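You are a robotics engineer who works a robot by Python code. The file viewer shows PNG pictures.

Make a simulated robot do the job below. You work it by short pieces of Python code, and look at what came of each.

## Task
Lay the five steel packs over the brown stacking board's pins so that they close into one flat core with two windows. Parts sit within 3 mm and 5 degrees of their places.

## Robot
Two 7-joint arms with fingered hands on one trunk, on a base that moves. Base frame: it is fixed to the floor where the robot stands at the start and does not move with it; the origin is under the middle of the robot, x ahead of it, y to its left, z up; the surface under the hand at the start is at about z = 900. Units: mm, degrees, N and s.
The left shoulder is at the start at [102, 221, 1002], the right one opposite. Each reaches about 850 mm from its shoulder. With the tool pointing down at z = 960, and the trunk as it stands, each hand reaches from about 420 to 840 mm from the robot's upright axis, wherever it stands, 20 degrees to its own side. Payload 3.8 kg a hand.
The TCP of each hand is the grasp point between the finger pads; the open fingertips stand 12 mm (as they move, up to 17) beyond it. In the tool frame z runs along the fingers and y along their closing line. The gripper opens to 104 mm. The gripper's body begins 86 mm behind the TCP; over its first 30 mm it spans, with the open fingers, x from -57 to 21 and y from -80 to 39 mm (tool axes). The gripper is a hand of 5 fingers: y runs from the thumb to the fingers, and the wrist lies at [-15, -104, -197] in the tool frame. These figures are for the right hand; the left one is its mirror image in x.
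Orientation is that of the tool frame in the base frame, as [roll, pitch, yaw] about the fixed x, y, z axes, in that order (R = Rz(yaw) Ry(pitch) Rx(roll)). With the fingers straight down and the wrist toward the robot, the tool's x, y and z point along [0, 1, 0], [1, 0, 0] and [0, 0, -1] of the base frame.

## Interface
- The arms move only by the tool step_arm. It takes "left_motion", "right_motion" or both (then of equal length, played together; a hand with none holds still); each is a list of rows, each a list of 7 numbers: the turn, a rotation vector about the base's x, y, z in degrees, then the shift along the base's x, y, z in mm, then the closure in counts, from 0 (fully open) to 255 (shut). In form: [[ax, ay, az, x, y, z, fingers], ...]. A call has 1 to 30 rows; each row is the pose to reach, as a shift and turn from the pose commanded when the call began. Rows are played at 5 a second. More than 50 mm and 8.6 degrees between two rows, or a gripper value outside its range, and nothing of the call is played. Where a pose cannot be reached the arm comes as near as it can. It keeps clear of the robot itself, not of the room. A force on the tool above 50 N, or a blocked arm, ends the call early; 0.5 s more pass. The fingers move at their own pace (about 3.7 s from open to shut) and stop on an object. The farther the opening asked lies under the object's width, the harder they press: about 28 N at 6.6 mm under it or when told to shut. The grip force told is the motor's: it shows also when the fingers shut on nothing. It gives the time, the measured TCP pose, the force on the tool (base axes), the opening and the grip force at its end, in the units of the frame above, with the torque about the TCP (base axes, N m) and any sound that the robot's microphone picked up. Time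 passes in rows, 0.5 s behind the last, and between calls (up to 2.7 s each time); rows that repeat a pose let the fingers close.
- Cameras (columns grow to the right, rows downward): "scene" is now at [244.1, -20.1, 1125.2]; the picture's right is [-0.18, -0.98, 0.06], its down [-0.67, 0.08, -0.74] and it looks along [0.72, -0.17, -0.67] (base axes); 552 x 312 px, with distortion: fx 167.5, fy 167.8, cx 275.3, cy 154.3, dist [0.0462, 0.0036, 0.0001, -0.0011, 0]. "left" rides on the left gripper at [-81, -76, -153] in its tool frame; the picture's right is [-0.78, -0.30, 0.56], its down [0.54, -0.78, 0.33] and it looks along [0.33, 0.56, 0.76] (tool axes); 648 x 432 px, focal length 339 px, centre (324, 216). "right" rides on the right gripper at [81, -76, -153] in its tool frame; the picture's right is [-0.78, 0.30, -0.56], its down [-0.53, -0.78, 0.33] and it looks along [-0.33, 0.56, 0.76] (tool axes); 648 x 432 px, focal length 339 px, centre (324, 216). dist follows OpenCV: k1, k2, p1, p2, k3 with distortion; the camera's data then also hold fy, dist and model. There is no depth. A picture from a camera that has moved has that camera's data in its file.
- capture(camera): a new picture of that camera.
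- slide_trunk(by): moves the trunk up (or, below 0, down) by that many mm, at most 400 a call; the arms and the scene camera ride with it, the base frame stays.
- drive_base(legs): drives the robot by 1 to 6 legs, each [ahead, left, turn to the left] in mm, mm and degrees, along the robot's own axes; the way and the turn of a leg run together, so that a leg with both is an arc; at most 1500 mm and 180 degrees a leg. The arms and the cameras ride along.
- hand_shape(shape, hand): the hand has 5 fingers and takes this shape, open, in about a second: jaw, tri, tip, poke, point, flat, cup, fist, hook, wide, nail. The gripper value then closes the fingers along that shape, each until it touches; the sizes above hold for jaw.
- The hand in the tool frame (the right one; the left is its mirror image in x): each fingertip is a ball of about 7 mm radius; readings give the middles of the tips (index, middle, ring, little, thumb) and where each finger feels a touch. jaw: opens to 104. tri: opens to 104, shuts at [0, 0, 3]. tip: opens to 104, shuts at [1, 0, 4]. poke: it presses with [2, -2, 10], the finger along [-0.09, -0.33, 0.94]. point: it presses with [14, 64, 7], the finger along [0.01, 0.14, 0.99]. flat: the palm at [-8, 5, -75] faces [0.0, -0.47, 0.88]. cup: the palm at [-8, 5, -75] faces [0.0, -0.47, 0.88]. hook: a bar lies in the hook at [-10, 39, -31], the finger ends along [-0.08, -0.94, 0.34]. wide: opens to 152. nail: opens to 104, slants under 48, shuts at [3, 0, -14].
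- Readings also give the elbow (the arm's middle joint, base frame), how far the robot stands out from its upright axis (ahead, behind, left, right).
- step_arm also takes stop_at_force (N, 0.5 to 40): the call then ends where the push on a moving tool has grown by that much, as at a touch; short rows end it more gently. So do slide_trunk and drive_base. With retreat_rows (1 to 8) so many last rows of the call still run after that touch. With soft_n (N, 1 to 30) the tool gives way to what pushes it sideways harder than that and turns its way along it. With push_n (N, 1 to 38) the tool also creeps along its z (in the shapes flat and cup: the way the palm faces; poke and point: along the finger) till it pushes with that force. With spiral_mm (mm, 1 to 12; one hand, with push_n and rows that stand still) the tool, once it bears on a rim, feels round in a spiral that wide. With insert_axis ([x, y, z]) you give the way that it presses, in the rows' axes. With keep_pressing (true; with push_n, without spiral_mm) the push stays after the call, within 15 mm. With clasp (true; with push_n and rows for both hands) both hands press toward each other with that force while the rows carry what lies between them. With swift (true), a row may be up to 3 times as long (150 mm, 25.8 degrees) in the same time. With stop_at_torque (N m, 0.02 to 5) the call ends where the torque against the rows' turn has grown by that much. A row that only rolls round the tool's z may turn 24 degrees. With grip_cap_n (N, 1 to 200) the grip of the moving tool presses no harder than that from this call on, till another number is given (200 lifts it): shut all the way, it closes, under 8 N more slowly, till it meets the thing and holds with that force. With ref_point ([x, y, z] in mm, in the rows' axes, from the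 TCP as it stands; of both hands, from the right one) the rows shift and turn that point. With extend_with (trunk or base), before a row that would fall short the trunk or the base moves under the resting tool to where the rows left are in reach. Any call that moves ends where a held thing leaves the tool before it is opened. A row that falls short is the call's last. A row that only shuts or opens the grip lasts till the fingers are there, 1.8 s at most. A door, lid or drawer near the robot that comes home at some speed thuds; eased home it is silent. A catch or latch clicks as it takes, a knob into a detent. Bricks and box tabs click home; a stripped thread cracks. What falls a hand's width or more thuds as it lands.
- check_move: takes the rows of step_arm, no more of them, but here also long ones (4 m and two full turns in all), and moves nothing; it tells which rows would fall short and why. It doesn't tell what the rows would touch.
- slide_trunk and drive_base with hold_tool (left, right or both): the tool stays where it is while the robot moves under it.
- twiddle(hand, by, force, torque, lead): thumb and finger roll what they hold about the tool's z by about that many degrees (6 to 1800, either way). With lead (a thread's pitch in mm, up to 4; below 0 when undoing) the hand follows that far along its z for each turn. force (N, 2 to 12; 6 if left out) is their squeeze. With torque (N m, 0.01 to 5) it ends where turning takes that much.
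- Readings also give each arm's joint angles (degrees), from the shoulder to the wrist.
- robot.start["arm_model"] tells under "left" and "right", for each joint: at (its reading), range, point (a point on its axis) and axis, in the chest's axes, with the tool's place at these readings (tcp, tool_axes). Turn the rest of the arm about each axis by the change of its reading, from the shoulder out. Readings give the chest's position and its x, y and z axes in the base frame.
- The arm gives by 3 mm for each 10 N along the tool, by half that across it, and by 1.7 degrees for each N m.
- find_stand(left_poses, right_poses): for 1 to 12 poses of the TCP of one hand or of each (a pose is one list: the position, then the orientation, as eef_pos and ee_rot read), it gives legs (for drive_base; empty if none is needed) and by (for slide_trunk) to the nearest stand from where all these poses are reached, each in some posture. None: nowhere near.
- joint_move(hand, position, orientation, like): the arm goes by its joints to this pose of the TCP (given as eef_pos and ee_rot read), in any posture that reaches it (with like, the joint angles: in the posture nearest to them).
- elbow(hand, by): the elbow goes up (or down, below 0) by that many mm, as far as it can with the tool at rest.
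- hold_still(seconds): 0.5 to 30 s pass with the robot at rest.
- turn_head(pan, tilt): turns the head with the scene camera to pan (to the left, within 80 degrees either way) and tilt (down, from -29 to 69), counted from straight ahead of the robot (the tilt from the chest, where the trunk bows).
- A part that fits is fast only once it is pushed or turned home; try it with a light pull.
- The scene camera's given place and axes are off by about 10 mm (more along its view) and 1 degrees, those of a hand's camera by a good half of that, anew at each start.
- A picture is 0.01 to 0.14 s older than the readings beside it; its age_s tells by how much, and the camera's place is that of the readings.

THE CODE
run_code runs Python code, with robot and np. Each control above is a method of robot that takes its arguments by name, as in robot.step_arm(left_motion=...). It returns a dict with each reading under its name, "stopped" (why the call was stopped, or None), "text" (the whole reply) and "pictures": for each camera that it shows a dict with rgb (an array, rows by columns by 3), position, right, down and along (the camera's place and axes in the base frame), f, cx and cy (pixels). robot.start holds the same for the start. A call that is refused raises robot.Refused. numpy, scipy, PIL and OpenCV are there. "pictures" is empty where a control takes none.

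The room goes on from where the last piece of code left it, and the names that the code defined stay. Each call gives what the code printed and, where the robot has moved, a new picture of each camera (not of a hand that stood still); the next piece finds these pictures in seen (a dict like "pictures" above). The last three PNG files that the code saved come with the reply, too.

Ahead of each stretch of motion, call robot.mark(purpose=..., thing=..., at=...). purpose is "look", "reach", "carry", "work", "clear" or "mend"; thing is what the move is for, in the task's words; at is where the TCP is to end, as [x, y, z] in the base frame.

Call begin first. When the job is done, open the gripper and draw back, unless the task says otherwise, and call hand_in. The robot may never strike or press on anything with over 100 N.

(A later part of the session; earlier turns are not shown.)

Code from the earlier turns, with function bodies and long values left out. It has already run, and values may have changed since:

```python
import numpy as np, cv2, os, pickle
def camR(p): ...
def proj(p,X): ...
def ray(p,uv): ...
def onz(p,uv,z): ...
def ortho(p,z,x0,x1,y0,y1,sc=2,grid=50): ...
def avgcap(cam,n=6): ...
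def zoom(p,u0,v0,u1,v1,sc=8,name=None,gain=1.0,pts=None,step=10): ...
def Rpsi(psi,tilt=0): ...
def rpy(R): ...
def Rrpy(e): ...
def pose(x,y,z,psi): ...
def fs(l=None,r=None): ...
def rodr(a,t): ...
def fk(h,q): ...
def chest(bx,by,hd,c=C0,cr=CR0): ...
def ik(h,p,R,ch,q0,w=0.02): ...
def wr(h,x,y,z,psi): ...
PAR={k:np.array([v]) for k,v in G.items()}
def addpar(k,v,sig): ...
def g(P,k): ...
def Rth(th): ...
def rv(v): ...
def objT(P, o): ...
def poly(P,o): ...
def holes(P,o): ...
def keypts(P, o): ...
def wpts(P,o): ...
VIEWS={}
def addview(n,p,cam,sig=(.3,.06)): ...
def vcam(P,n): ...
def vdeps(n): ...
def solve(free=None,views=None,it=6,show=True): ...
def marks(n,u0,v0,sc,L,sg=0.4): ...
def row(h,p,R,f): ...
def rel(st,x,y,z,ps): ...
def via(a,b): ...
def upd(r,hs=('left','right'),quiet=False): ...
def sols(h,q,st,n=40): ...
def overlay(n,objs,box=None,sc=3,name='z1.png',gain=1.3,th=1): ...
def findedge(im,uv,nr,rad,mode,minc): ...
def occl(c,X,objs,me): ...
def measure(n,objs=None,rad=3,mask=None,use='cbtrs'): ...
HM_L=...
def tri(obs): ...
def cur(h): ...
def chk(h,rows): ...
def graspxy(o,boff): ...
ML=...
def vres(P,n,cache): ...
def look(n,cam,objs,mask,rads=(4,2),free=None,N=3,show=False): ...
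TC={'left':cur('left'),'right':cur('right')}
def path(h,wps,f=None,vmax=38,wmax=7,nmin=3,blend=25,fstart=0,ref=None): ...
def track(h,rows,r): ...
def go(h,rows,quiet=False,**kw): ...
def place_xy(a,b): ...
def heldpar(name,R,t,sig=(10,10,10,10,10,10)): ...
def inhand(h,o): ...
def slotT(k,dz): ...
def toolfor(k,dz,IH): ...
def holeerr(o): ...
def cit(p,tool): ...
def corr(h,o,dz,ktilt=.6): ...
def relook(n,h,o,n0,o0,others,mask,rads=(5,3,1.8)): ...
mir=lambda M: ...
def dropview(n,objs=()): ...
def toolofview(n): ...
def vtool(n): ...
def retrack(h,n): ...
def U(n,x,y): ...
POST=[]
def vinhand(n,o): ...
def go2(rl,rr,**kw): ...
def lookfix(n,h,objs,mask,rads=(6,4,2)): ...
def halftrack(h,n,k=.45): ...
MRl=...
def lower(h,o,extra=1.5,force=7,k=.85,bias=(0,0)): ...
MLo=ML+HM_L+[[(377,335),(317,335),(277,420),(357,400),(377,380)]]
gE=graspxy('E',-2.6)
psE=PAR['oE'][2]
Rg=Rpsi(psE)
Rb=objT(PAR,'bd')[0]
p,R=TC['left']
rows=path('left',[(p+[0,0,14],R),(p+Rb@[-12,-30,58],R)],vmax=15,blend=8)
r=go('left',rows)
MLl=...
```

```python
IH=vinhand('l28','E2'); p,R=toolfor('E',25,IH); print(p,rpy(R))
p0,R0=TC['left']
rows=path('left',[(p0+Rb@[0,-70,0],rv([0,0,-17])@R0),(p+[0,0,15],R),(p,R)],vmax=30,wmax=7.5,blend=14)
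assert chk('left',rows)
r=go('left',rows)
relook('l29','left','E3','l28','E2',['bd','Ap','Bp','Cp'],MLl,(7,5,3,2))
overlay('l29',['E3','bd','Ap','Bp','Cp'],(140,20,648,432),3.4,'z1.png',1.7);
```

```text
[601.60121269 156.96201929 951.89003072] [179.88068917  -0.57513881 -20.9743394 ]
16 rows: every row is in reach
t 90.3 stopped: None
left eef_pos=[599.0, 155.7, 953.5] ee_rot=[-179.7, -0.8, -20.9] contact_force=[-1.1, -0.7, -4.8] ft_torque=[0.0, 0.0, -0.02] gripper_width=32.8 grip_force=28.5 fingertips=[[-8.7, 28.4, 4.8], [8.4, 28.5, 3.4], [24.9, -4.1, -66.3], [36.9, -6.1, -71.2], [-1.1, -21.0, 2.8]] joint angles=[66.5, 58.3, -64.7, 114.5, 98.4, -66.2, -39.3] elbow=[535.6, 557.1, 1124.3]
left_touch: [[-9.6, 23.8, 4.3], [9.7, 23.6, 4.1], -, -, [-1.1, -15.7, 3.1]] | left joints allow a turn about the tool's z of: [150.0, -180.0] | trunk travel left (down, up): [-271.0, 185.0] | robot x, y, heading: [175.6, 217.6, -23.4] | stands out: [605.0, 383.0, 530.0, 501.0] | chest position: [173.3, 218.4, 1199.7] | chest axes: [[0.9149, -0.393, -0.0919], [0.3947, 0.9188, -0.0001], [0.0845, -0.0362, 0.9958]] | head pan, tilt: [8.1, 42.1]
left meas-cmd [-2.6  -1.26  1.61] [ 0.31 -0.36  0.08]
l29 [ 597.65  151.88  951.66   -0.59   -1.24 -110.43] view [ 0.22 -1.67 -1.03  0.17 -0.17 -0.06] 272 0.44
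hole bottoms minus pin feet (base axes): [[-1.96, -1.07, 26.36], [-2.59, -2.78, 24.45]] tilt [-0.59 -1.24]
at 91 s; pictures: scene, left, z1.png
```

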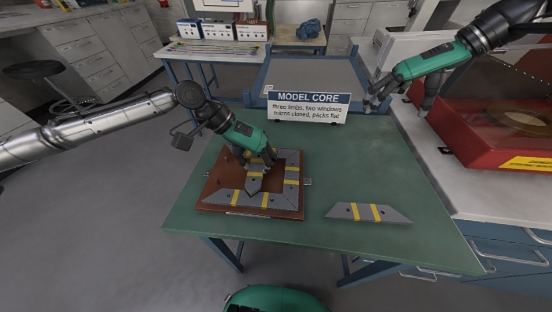

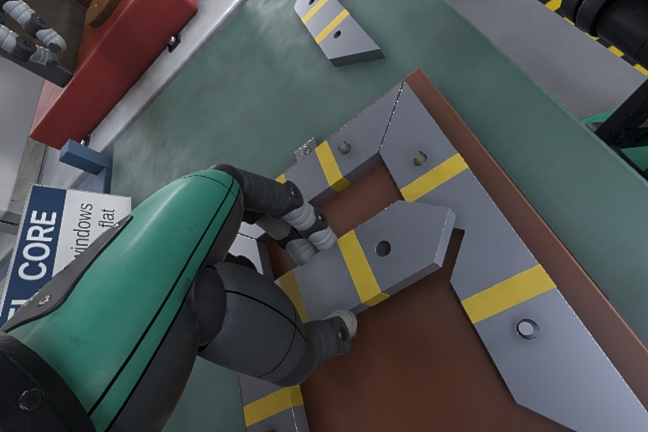

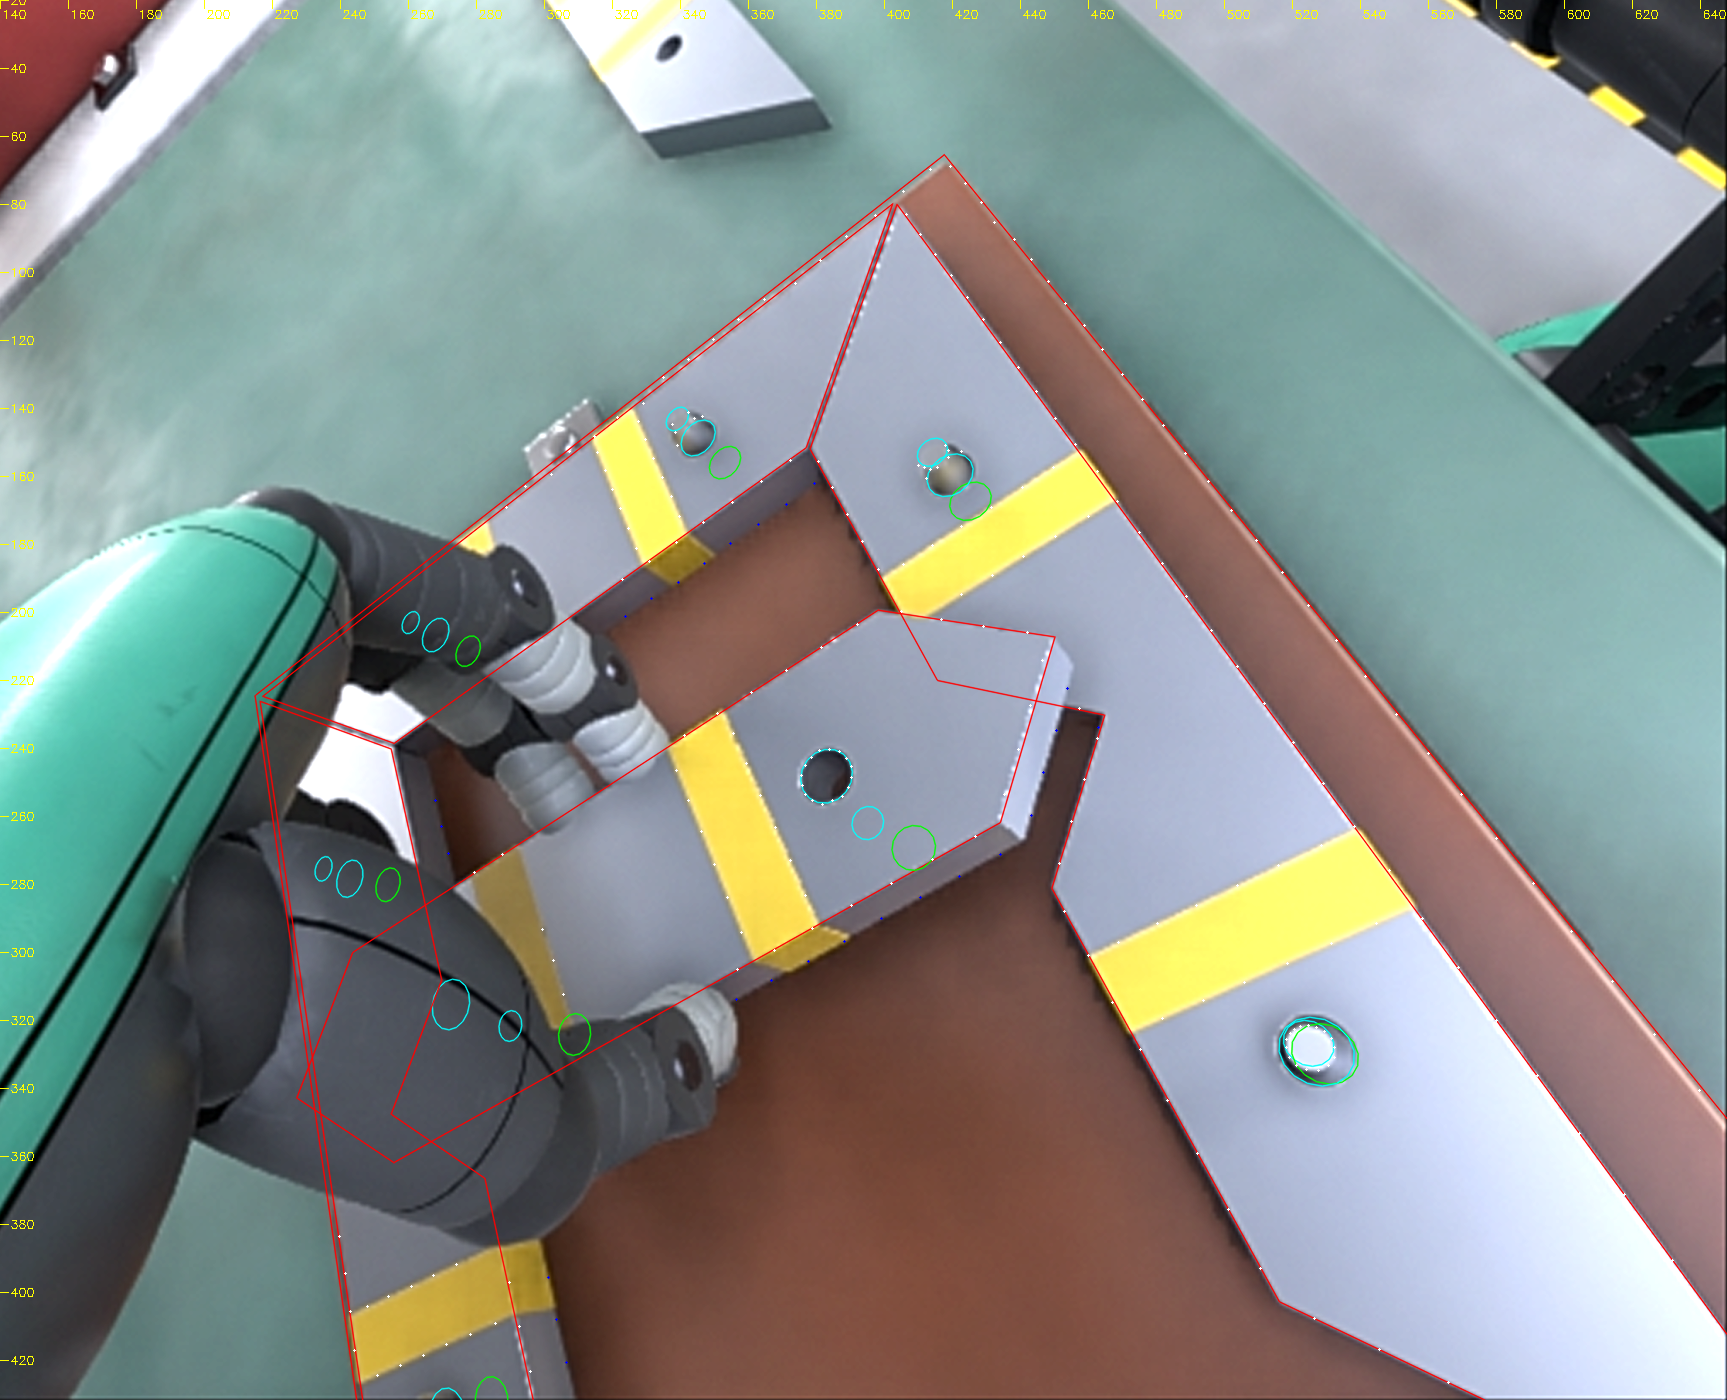

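```python
VIEWS['l29']['objs'].append('D'); VIEWS['l29']['mask']=MLl+[[(290,150),(312,134),(320,148),(297,164)]]
measure('l29',rad=2); solve(show=False); measure('l29',rad=1.5); solve(show=False); holeerr('E3')
for k in 'ABC': print(k,(PAR['o'+k+'p'][:2]-slotT(k,0)[1][:2])@objT(PAR,'bd')[0][:2,:2],PAR['o'+k+'p'][2]-PAR['obd'][2])
print(PAR['vl29'],PAR['mleft'],PAR['zt'])
for n,o in(('l27','E1'),('l28','E2'),('l29','E3')): a,b=vinhand(n,o); print(n,rpy(a).round(2),b.round(2))
w,d=corr('left','E3',22.6,.5); d[:2]*=.8; print(w,d)
r=go('left',[[*(w*k),*(d*k),255] for k in(.45,.85,1)])
e=relook('l30','left','E4','l29','E3',['bd','Ap','Bp','Cp','D'],VIEWS['l29']['mask'],(5,3,1.6))
a,b=vinhand('l30','E4'); print(rpy(a).round(2),b.round(2))
overlay('l30',['E4','bd','Ap','Bp','Cp'],(220,120,560,400),5,'z1.png',1.7);
```

```text
hole bottoms minus pin feet (base axes): [[-2.02, -1.28, 26.38], [-2.69, -3.07, 24.64]] tilt [-0.84 -1.02]
A [-0.51470871  0.30612461] 180.0093308459251
B [0.05513061 0.02213345] -0.12038494676923861
C [0.76733454 0.19208861] 90.350898021698
[ 0.38372043 -1.00143901 -0.58142122 -0.01153859  0.01993651 -0.01244875] [-2.30939449 -5.66276665 -4.64847851  0.19718113  0.31457615 -0.05784364] [899.77219366]
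l27 [-179.87    0.1   179.95] [0.41 3.76 0.28]
l28 [ 179.96    0.6  -179.18] [0.23 3.83 0.9 ]
l29 [-179.38   -0.46  179.63] [-0.05  3.53  0.67]
[ 0.42631089  0.50312559 -1.35819453] [ 2.04991186  1.64048064 -2.89049762]
t 93.7 stopped: None
left eef_pos=[602.6, 158.9, 949.6] ee_rot=[-179.7, -0.2, -22.4] contact_force=[0.0, 0.0, -5.3] ft_torque=[0.03, -0.01, 0.06] gripper_width=32.8 grip_force=27.9 fingertips=[[-8.3, 28.1, 3.9], [8.4, 28.5, 3.4], [24.9, -4.1, -66.3], [36.9, -6.1, -71.2], [-0.1, -20.8, 2.8]] joint angles=[66.2, 58.0, -64.6, 112.9, 99.9, -67.3, -42.0] elbow=[538.0, 553.9, 1121.6]
left_touch: [[-7.6, 23.1, 4.3], [8.7, 24.2, 3.7], -, -, [0.3, -15.8, 1.6]] | left joints allow a turn about the tool's z of: [150.0, -180.0] | trunk travel left (down, up): [-271.0, 185.0] | robot x, y, heading: [175.6, 217.6, -23.4] | stands out: [605.0, 383.0, 529.0, 501.0] | chest position: [173.2, 218.5, 1199.7] | chest axes: [[0.9149, -0.3931, -0.0918], [0.3947, 0.9188, -0.0001], [0.0844, -0.0361, 0.9958]] | head pan, tilt: [8.1, 42.1]
left meas-cmd [-1.05  0.3   0.6 ] [ 0.1  -0.31 -0.07]
l30 [ 601.75  154.56  948.18    0.22    0.39 -112.86] view [-0.72 -1.14 -0.88 -0.01  0.02 -0.03] 365 0.23
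hole bottoms minus pin feet (base axes): [[0.81, -0.19, 21.69], [1.38, 1.19, 22.32]] tilt [0.22 0.39]
[-179.84    0.6  -179.44] [0.83 3.77 0.87]
at 94 s; pictures: scene, left, z1.png
```

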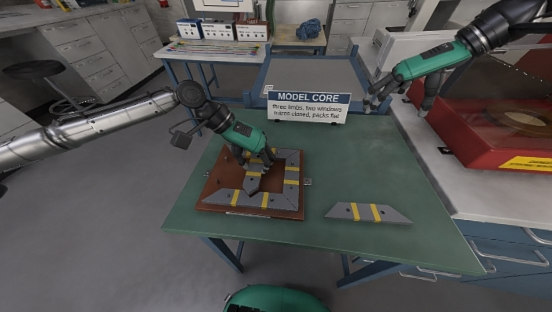

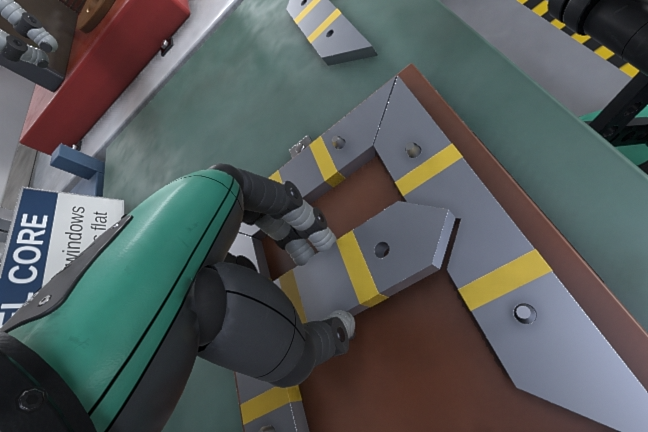

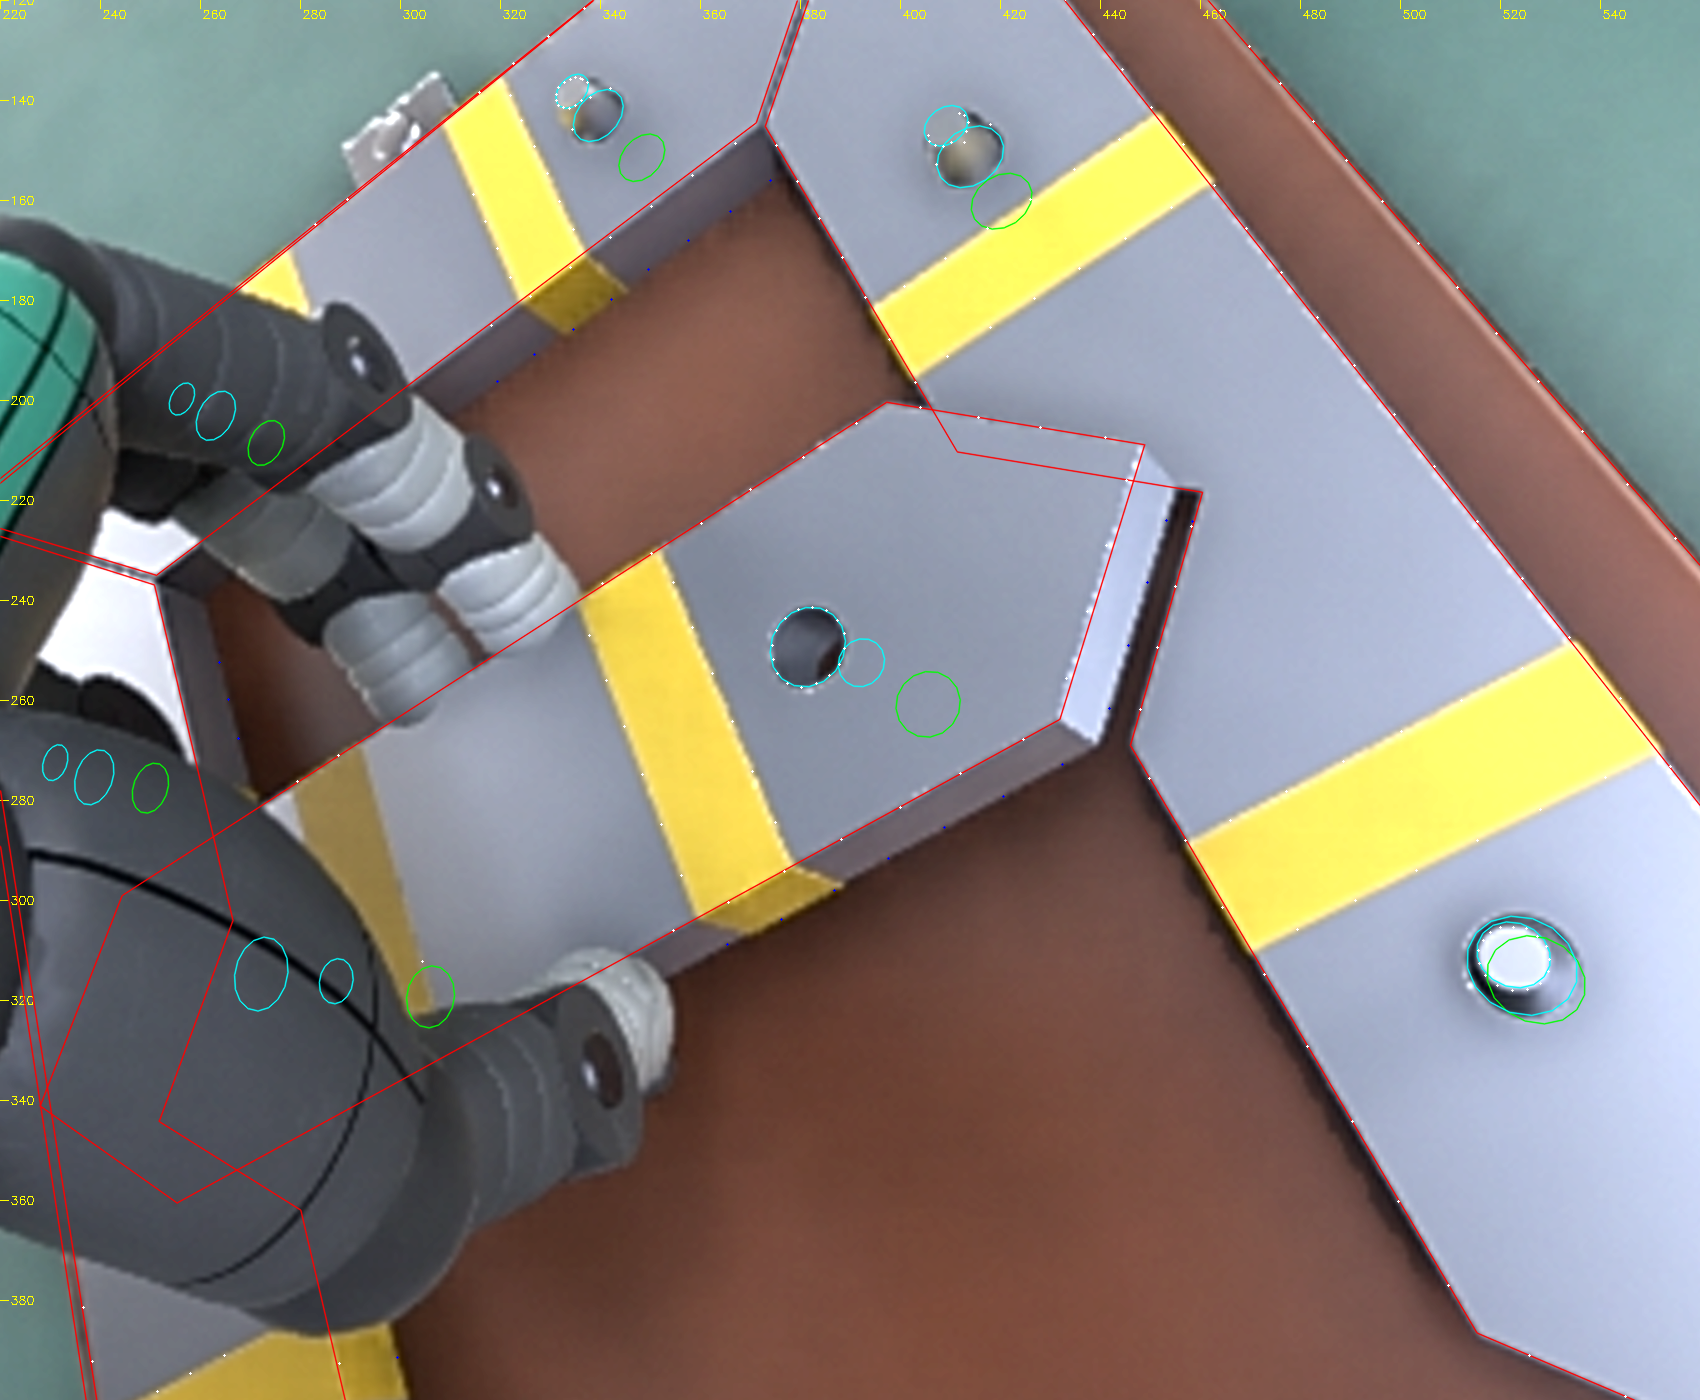

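```python
w,d=corr('left','E4',21.3,.4); w[2]*=.85; d[:2]*=.9; print(w,d)
rows=[[*w,d[0],d[1],d[2]-a,255] for a in(0,2,4.5,6.5)]
r=go('left',np.round(rows,3).tolist(),stop_at_force=6)
e=relook('l31','left','E5','l30','E4',['bd','Ap','Bp','Cp','D'],VIEWS['l29']['mask'],(5,3,1.6))
a,b=vinhand('l31','E5'); print(rpy(a).round(2),b.round(2))
overlay('l31',['E5','bd','Ap','Bp','Cp'],(220,120,560,400),5,'z1.png',1.7);
```

```text
[-0.08836181 -0.15869178  0.90500915] [-1.09277984 -0.41607449 -0.70771436]
t 97.7 stopped: None
left eef_pos=[601.5, 158.0, 941.1] ee_rot=[-179.7, -0.1, -21.7] contact_force=[0.3, 0.1, -3.6] ft_torque=[0.04, -0.02, 0.0] gripper_width=32.5 grip_force=27.3 fingertips=[[-8.3, 28.1, 3.9], [8.4, 28.5, 3.4], [24.9, -4.1, -66.3], [36.9, -6.1, -71.2], [-1.2, -20.8, 3.2]] joint angles=[65.4, 57.9, -65.0, 113.0, 98.8, -66.2, -41.4] elbow=[535.2, 557.2, 1121.3]
left_touch: [[-8.3, 24.8, 4.0], [8.6, 23.6, 4.1], -, -, [-1.4, -16.0, 3.0]] | left joints allow a turn about the tool's z of: [150.0, -180.0] | trunk travel left (down, up): [-271.0, 185.0] | robot x, y, heading: [175.6, 217.6, -23.4] | stands out: [605.0, 383.0, 529.0, 502.0] | chest position: [173.1, 218.3, 1199.7] | chest axes: [[0.9149, -0.3931, -0.0918], [0.3947, 0.9188, 0.0], [0.0843, -0.0362, 0.9958]] | head pan, tilt: [8.1, 42.1]
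left meas-cmd [-1.06 -0.19 -0.69] [ 0.23 -0.06 -0.27]
l31 [ 600.58  154.04  940.05   -0.21    0.68 -111.48] view [ 1.03 -1.17 -0.49 -0.01  0.04  0.07] 329 0.28
hole bottoms minus pin feet (base axes): [[-0.06, 0.08, 13.49], [-0.21, -0.32, 14.26]] tilt [-0.21  0.68]
[-179.3     0.7   179.98] [0.19 3.48 1.21]
at 98 s; pictures: scene, left, z1.png
```

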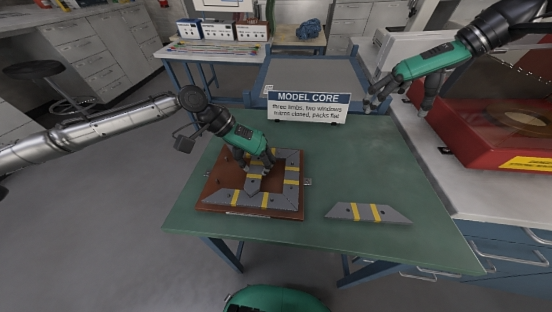

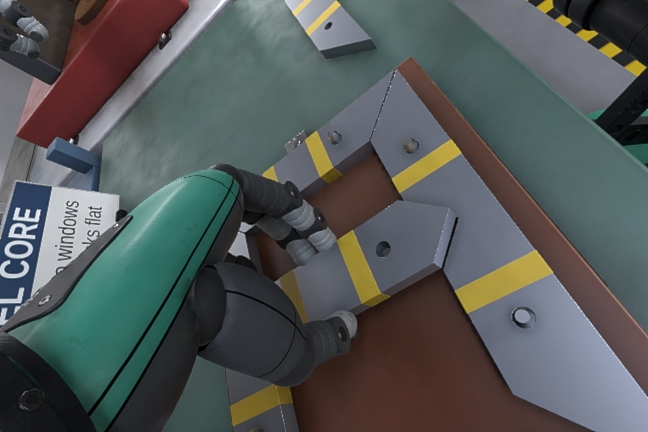

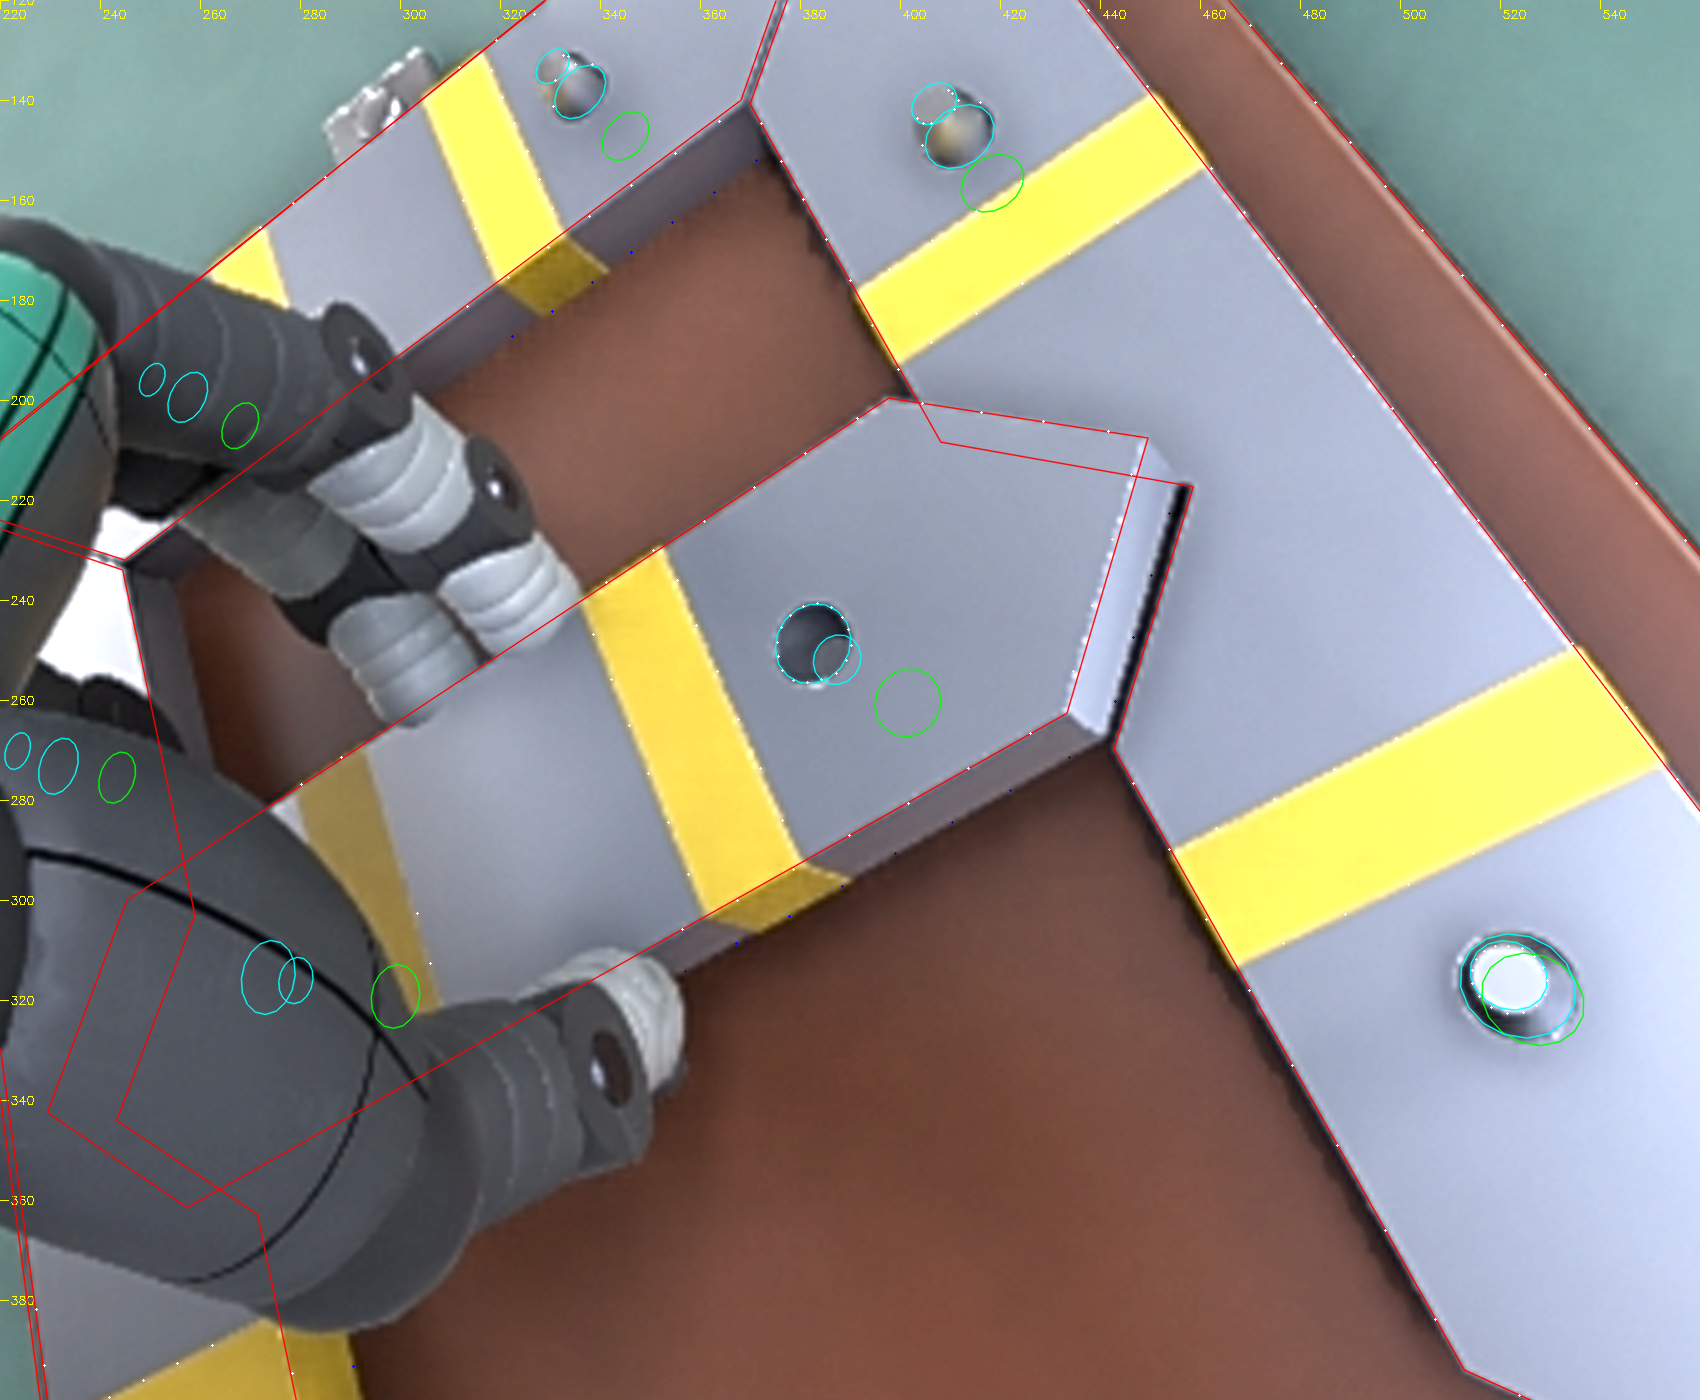

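```python
rows=[[0,0,0,.25,.1,-a,255] for a in(2,4.5,8,11.3,13.6,14.8)]
r=go('left',rows,stop_at_force=7)
e=relook('l32','left','E6p','l31','E5',['bd','Ap','Bp','Cp','D'],VIEWS['l29']['mask'],(5,3,1.6))
zoom(VIEWS['l32']['p'],220,80,560,400,4.5,'z1.png',1.7);
```

```text
t 101.9 stopped: None
left eef_pos=[602.7, 157.9, 929.2] ee_rot=[-179.7, -0.2, -21.7] contact_force=[-0.5, -2.7, -4.1] ft_torque=[-0.02, 0.03, -0.01] gripper_width=32.4 grip_force=28.5 fingertips=[[-8.3, 28.1, 3.9], [8.4, 28.5, 3.4], [24.9, -4.1, -66.3], [36.9, -6.1, -71.2], [-0.4, -20.2, 2.7]] joint angles=[64.0, 57.9, -65.5, 112.5, 97.9, -65.0, -42.4] elbow=[535.2, 558.6, 1114.6]
left_touch: [[-7.6, 23.5, 4.1], [8.8, 24.0, 4.3], -, -, [0.1, -16.3, 2.3]] | left joints allow a turn about the tool's z of: [150.0, -180.0] | trunk travel left (down, up): [-271.0, 185.0] | robot x, y, heading: [175.6, 217.6, -23.5] | stands out: [605.0, 383.0, 529.0, 502.0] | chest position: [173.1, 218.0, 1199.7] | chest axes: [[0.9149, -0.3931, -0.0918], [0.3948, 0.9188, 0.0003], [0.0843, -0.0365, 0.9958]] | head pan, tilt: [8.1, 42.1]
left meas-cmd [-0.11 -0.39  2.21] [ 0.19 -0.15 -0.27]
l32 [ 600.53  155.24  928.71    0.55    1.36 -112.09] view [-0.53 -0.65  0.23 -0.04  0.03  0.02] 307 0.32
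hole bottoms minus pin feet (base axes): [[-0.42, 1.06, 1.51], [-0.24, 1.43, 3.56]] tilt [0.55 1.36]
at 103 s; pictures: scene, left, z1.png
```

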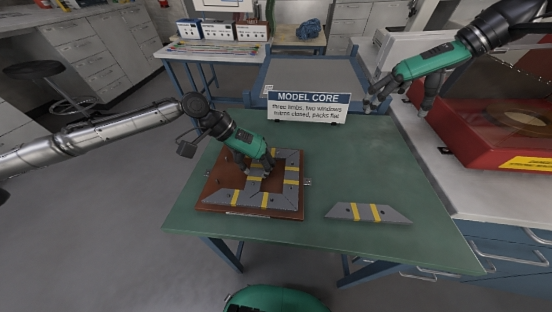

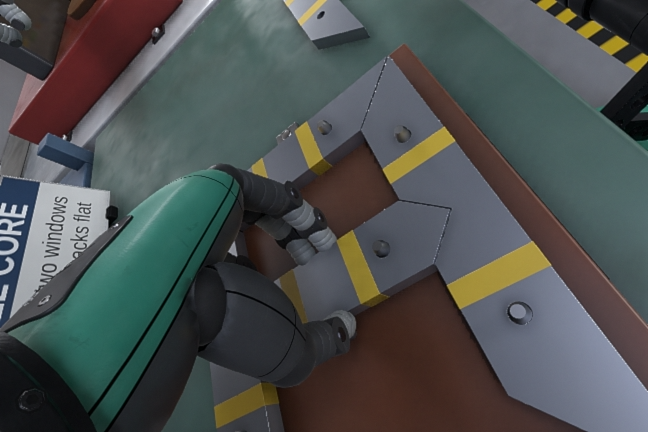

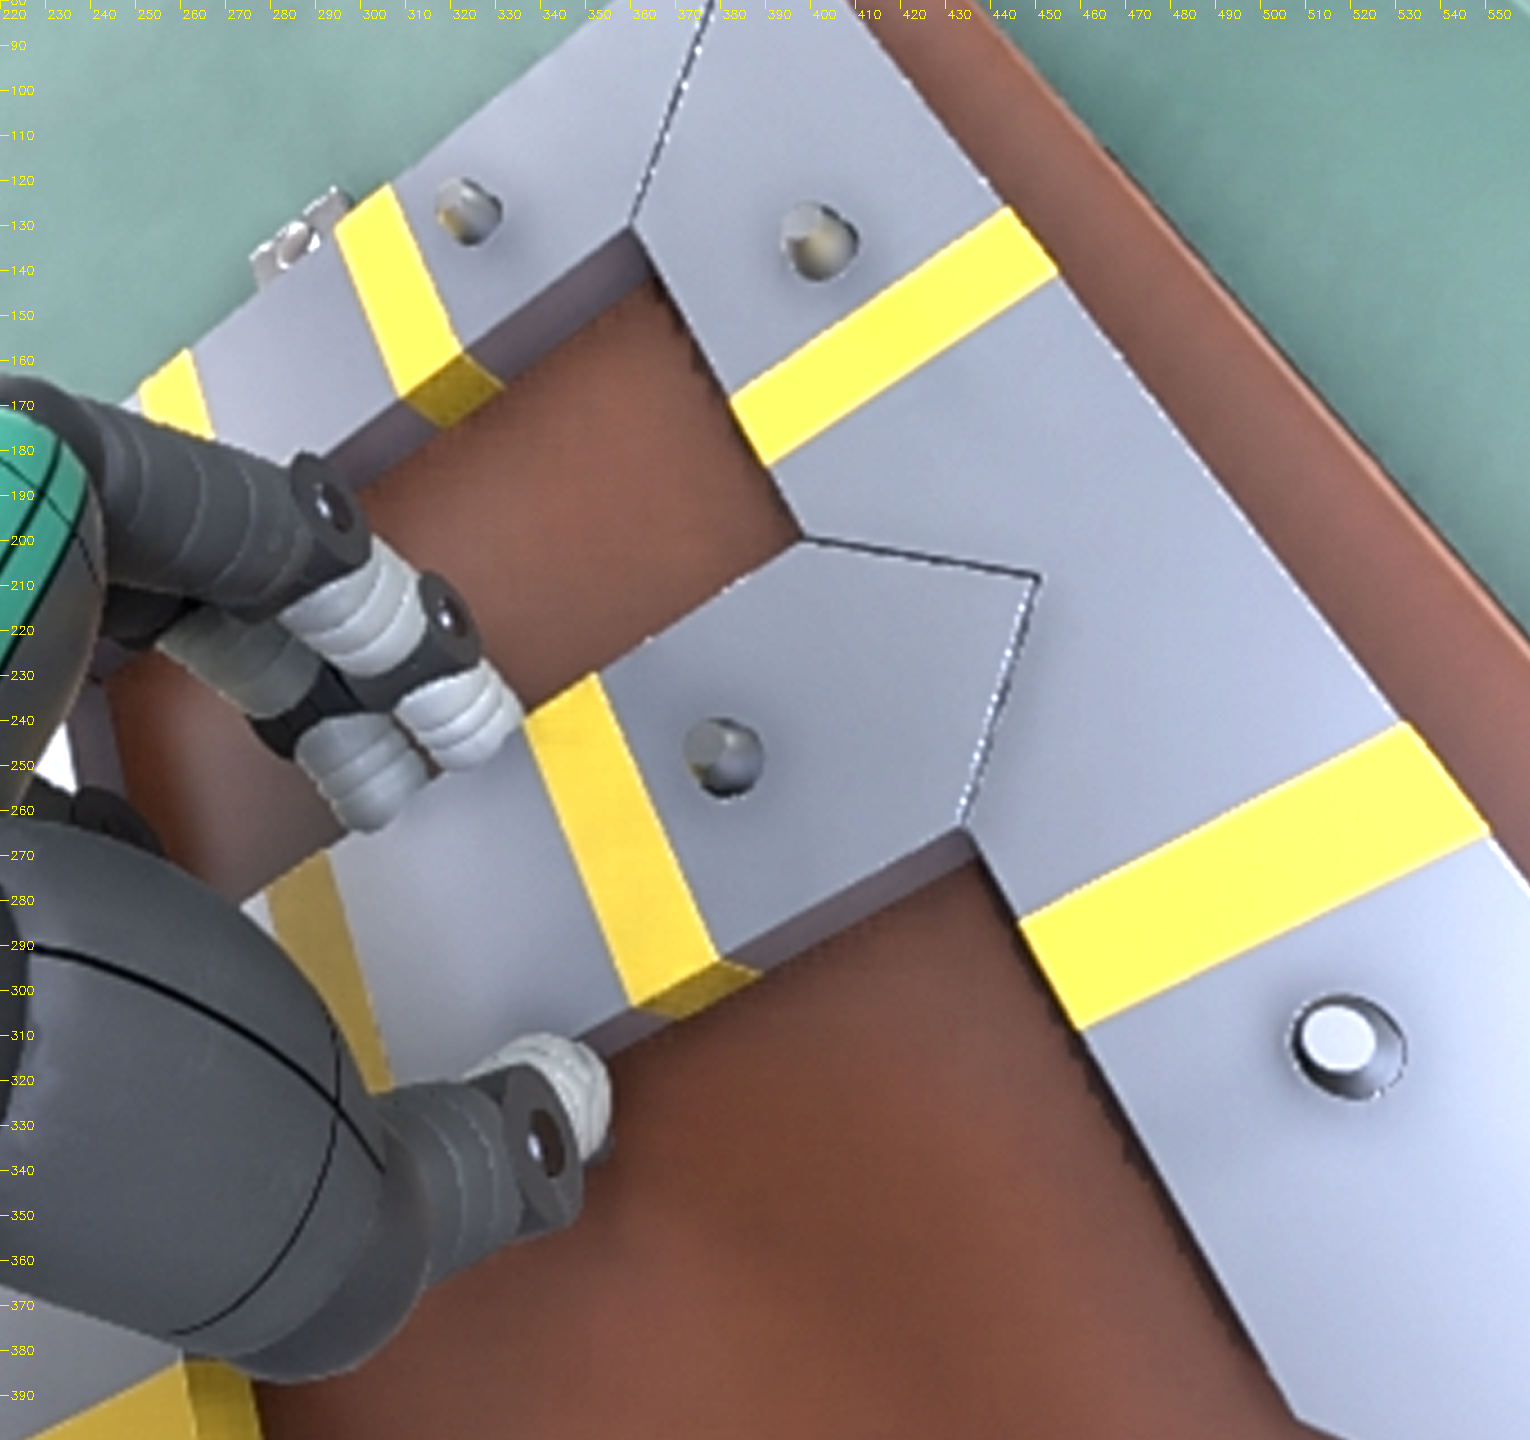

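```python
r=go('left',[[0,0,0,0,-.5,-1.8,255],[0,0,0,0,-.6,-3.1,255]],stop_at_force=8)
e=relook('l33','left','E7p','l32','E6p',['bd','Ap','Bp','Cp','D'],VIEWS['l29']['mask'],(4,3,1.6))
zoom(VIEWS['l33']['p'],220,80,560,400,4.5,'z1.png',1.7);
```

```text
t 105.4 stopped: None
left eef_pos=[602.4, 158.5, 927.0] ee_rot=[-179.7, -0.2, -21.6] contact_force=[0.4, 1.0, 1.4] ft_torque=[0.04, -0.02, 0.04] gripper_width=32.5 grip_force=27.9 fingertips=[[-8.7, 26.9, 2.5], [8.4, 28.5, 3.4], [24.9, -4.1, -66.3], [36.9, -6.1, -71.2], [-0.4, -20.2, 2.7]] joint angles=[63.9, 57.6, -65.6, 112.2, 97.6, -64.8, -42.4] elbow=[534.6, 555.0, 1114.0]
left_touch: [[-8.1, 23.1, 3.5], [8.8, 23.3, 4.2], -, -, [0.2, -16.7, 3.2]] | left joints allow a turn about the tool's z of: [150.0, -180.0] | trunk travel left (down, up): [-271.0, 185.0] | robot x, y, heading: [175.6, 217.7, -23.4] | stands out: [604.0, 383.0, 528.0, 501.0] | chest position: [172.2, 217.5, 1199.0] | chest axes: [[0.9151, -0.3929, -0.0908], [0.3945, 0.9189, -0.0002], [0.0835, -0.0357, 0.9959]] | head pan, tilt: [8.1, 42.1]
left meas-cmd [-0.41  0.81  3.11] [ 0.19 -0.15 -0.17]
l33 [ 600.55  154.66  927.12    0.1     0.63 -111.86] view [ 1.13 -2.55 -0.17 -0.02  0.04  0.07] 318 0.33
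hole bottoms minus pin feet (base axes): [[-0.17, 0.53, 0.51], [-0.13, 0.62, 1.38]] tilt [0.1  0.63]
at 106 s; pictures: scene, z1.png
```

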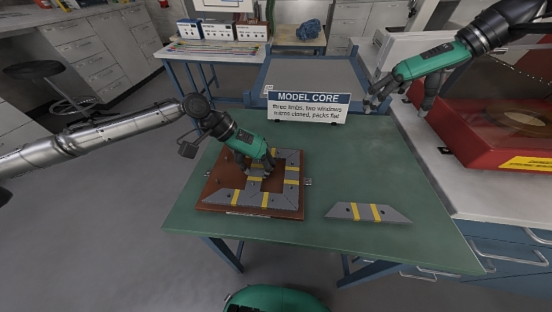

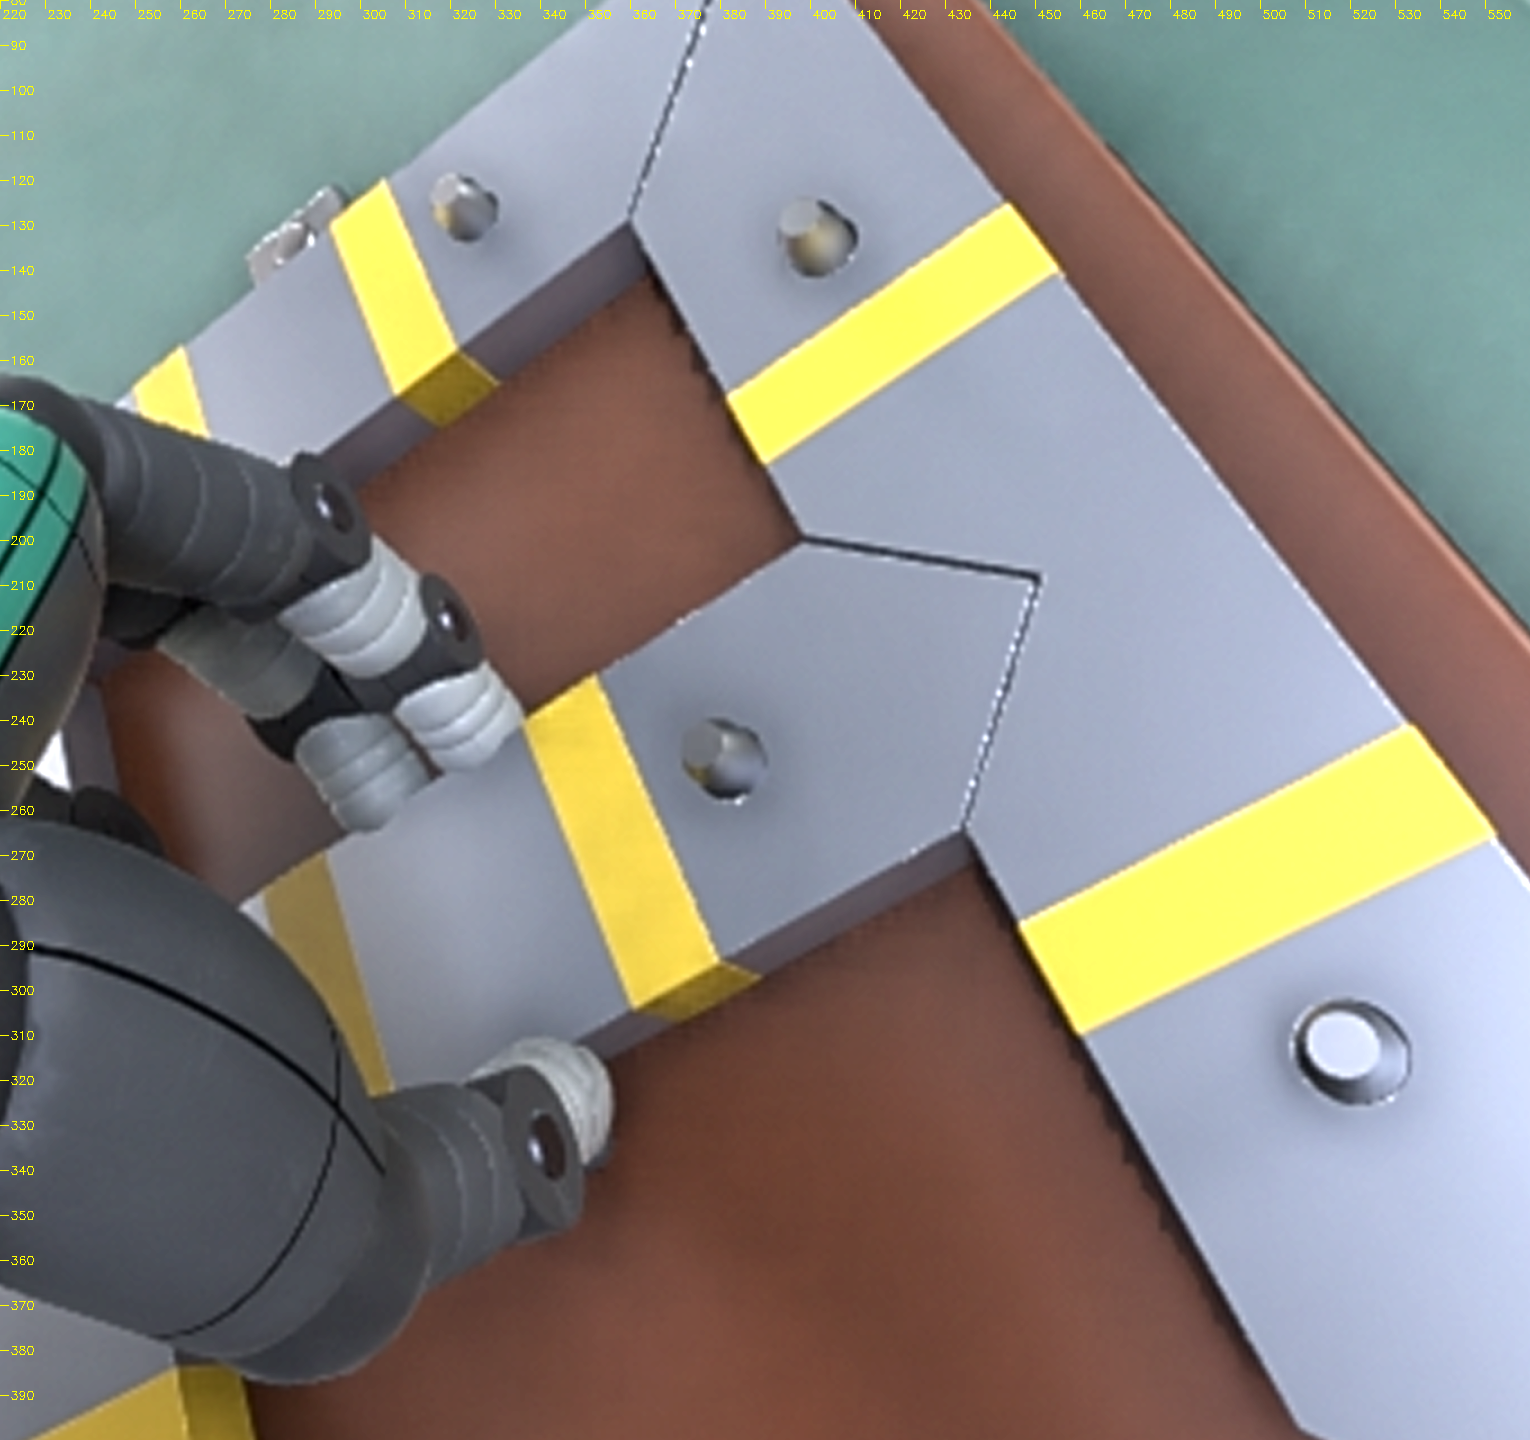

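```python
gD=graspxy('D',0); psD=PAR['oD'][2]; p,R=TC['left']
wp=[(p+[0,0,58],R),([*gD,975],Rpsi(psD)),([*gD,936],Rpsi(psD))]
assert chk('left',path('left',wp,f=108,blend=22,fstart=.3,wmax=7.5))
robot.mark(purpose='clear',thing='centre limb pack',at=(p+[0,0,58]).tolist())
r=go('left',[[0,0,0,0,0,0,122]])
robot.mark(purpose='reach',thing='left outer limb pack',at=[*gD,913])
r=go('left',path('left',wp,f=108,blend=22,fstart=.3,wmax=7.5))
addpar('oEp',[*slotT('E',0)[1][:2],PAR['obd'][2]-90],[.5,.5,.4])
lookfix('l34','left',['D'],MLo)
overlay('l34',['D','bd'],(140,60,648,432),3.4,'z1.png',1.7);
```

```text
19 rows: every row is in reach
t 110.5 stopped: None
left eef_pos=[600.8, 159.3, 928.9] ee_rot=[-179.7, -0.1, -21.6] contact_force=[0.4, -0.3, -0.9] ft_torque=[-0.01, 0.0, 0.01] gripper_width=55.5 grip_force=0.1 fingertips=[[-8.2, 35.1, 3.2], [8.9, 34.7, 3.2], [24.4, -8.3, -57.1], [36.2, -7.9, -61.5], [-0.6, -34.9, 3.5]] joint angles=[63.9, 57.7, -65.5, 112.5, 97.6, -64.9, -42.2] elbow=[534.6, 555.0, 1114.0]
left_mean force: [0.27, -0.2, -0.54] | right_mean force: [0.04, 0.0, 0.07] | left joints allow a turn about the tool's z of: [150.0, -180.0] | trunk travel left (down, up): [-271.0, 185.0] | robot x, y, heading: [175.6, 217.6, -23.4] | stands out: [605.0, 383.0, 528.0, 502.0] | chest position: [172.7, 217.0, 1198.9] | chest axes: [[0.915, -0.3931, -0.0914], [0.3947, 0.9188, 0.0], [0.084, -0.0361, 0.9958]] | head pan, tilt: [8.1, 42.1]
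left meas-cmd [-2.01  1.61  5.01] [ 0.23 -0.06 -0.17]
t 114.9 stopped: None
left eef_pos=[428.0, -79.8, 936.4] ee_rot=[179.9, -0.2, 71.0] contact_force=[-0.2, -0.4, 0.6] ft_torque=[-0.02, 0.01, -0.01] gripper_width=59.7 grip_force=0.1 fingertips=[[-8.0, 37.5, 4.3], [9.4, 37.5, 3.7], [24.7, -7.8, -55.7], [36.2, -7.9, -61.5], [-0.5, -36.7, 2.9]] joint angles=[83.3, -7.4, -93.0, 100.4, 43.2, -103.9, 107.5] elbow=[525.2, 234.0, 1136.6]
left joints allow a turn about the tool's z of: [190.0, -50.0] | trunk travel left (down, up): [-271.0, 185.0] | robot x, y, heading: [175.6, 217.6, -23.4] | stands out: [605.0, 383.0, 327.0, 502.0] | chest position: [173.1, 217.8, 1200.2] | chest axes: [[0.915, -0.3931, -0.0909], [0.3947, 0.9188, 0.0001], [0.0835, -0.036, 0.9959]] | head pan, tilt: [8.1, 42.1]
left meas-cmd [ 1.76 -0.42  0.4 ] [ 0.16 -0.16 -0.2 ]
l34 view [ 1.66  0.2  -0.86  0.01 -0.03 -0.09] 86 0.17 tool [426.13 -78.83 936.4 ] cmd [426.24 -79.38 936.  ]
at 116 s; pictures: scene, left, z1.png
```

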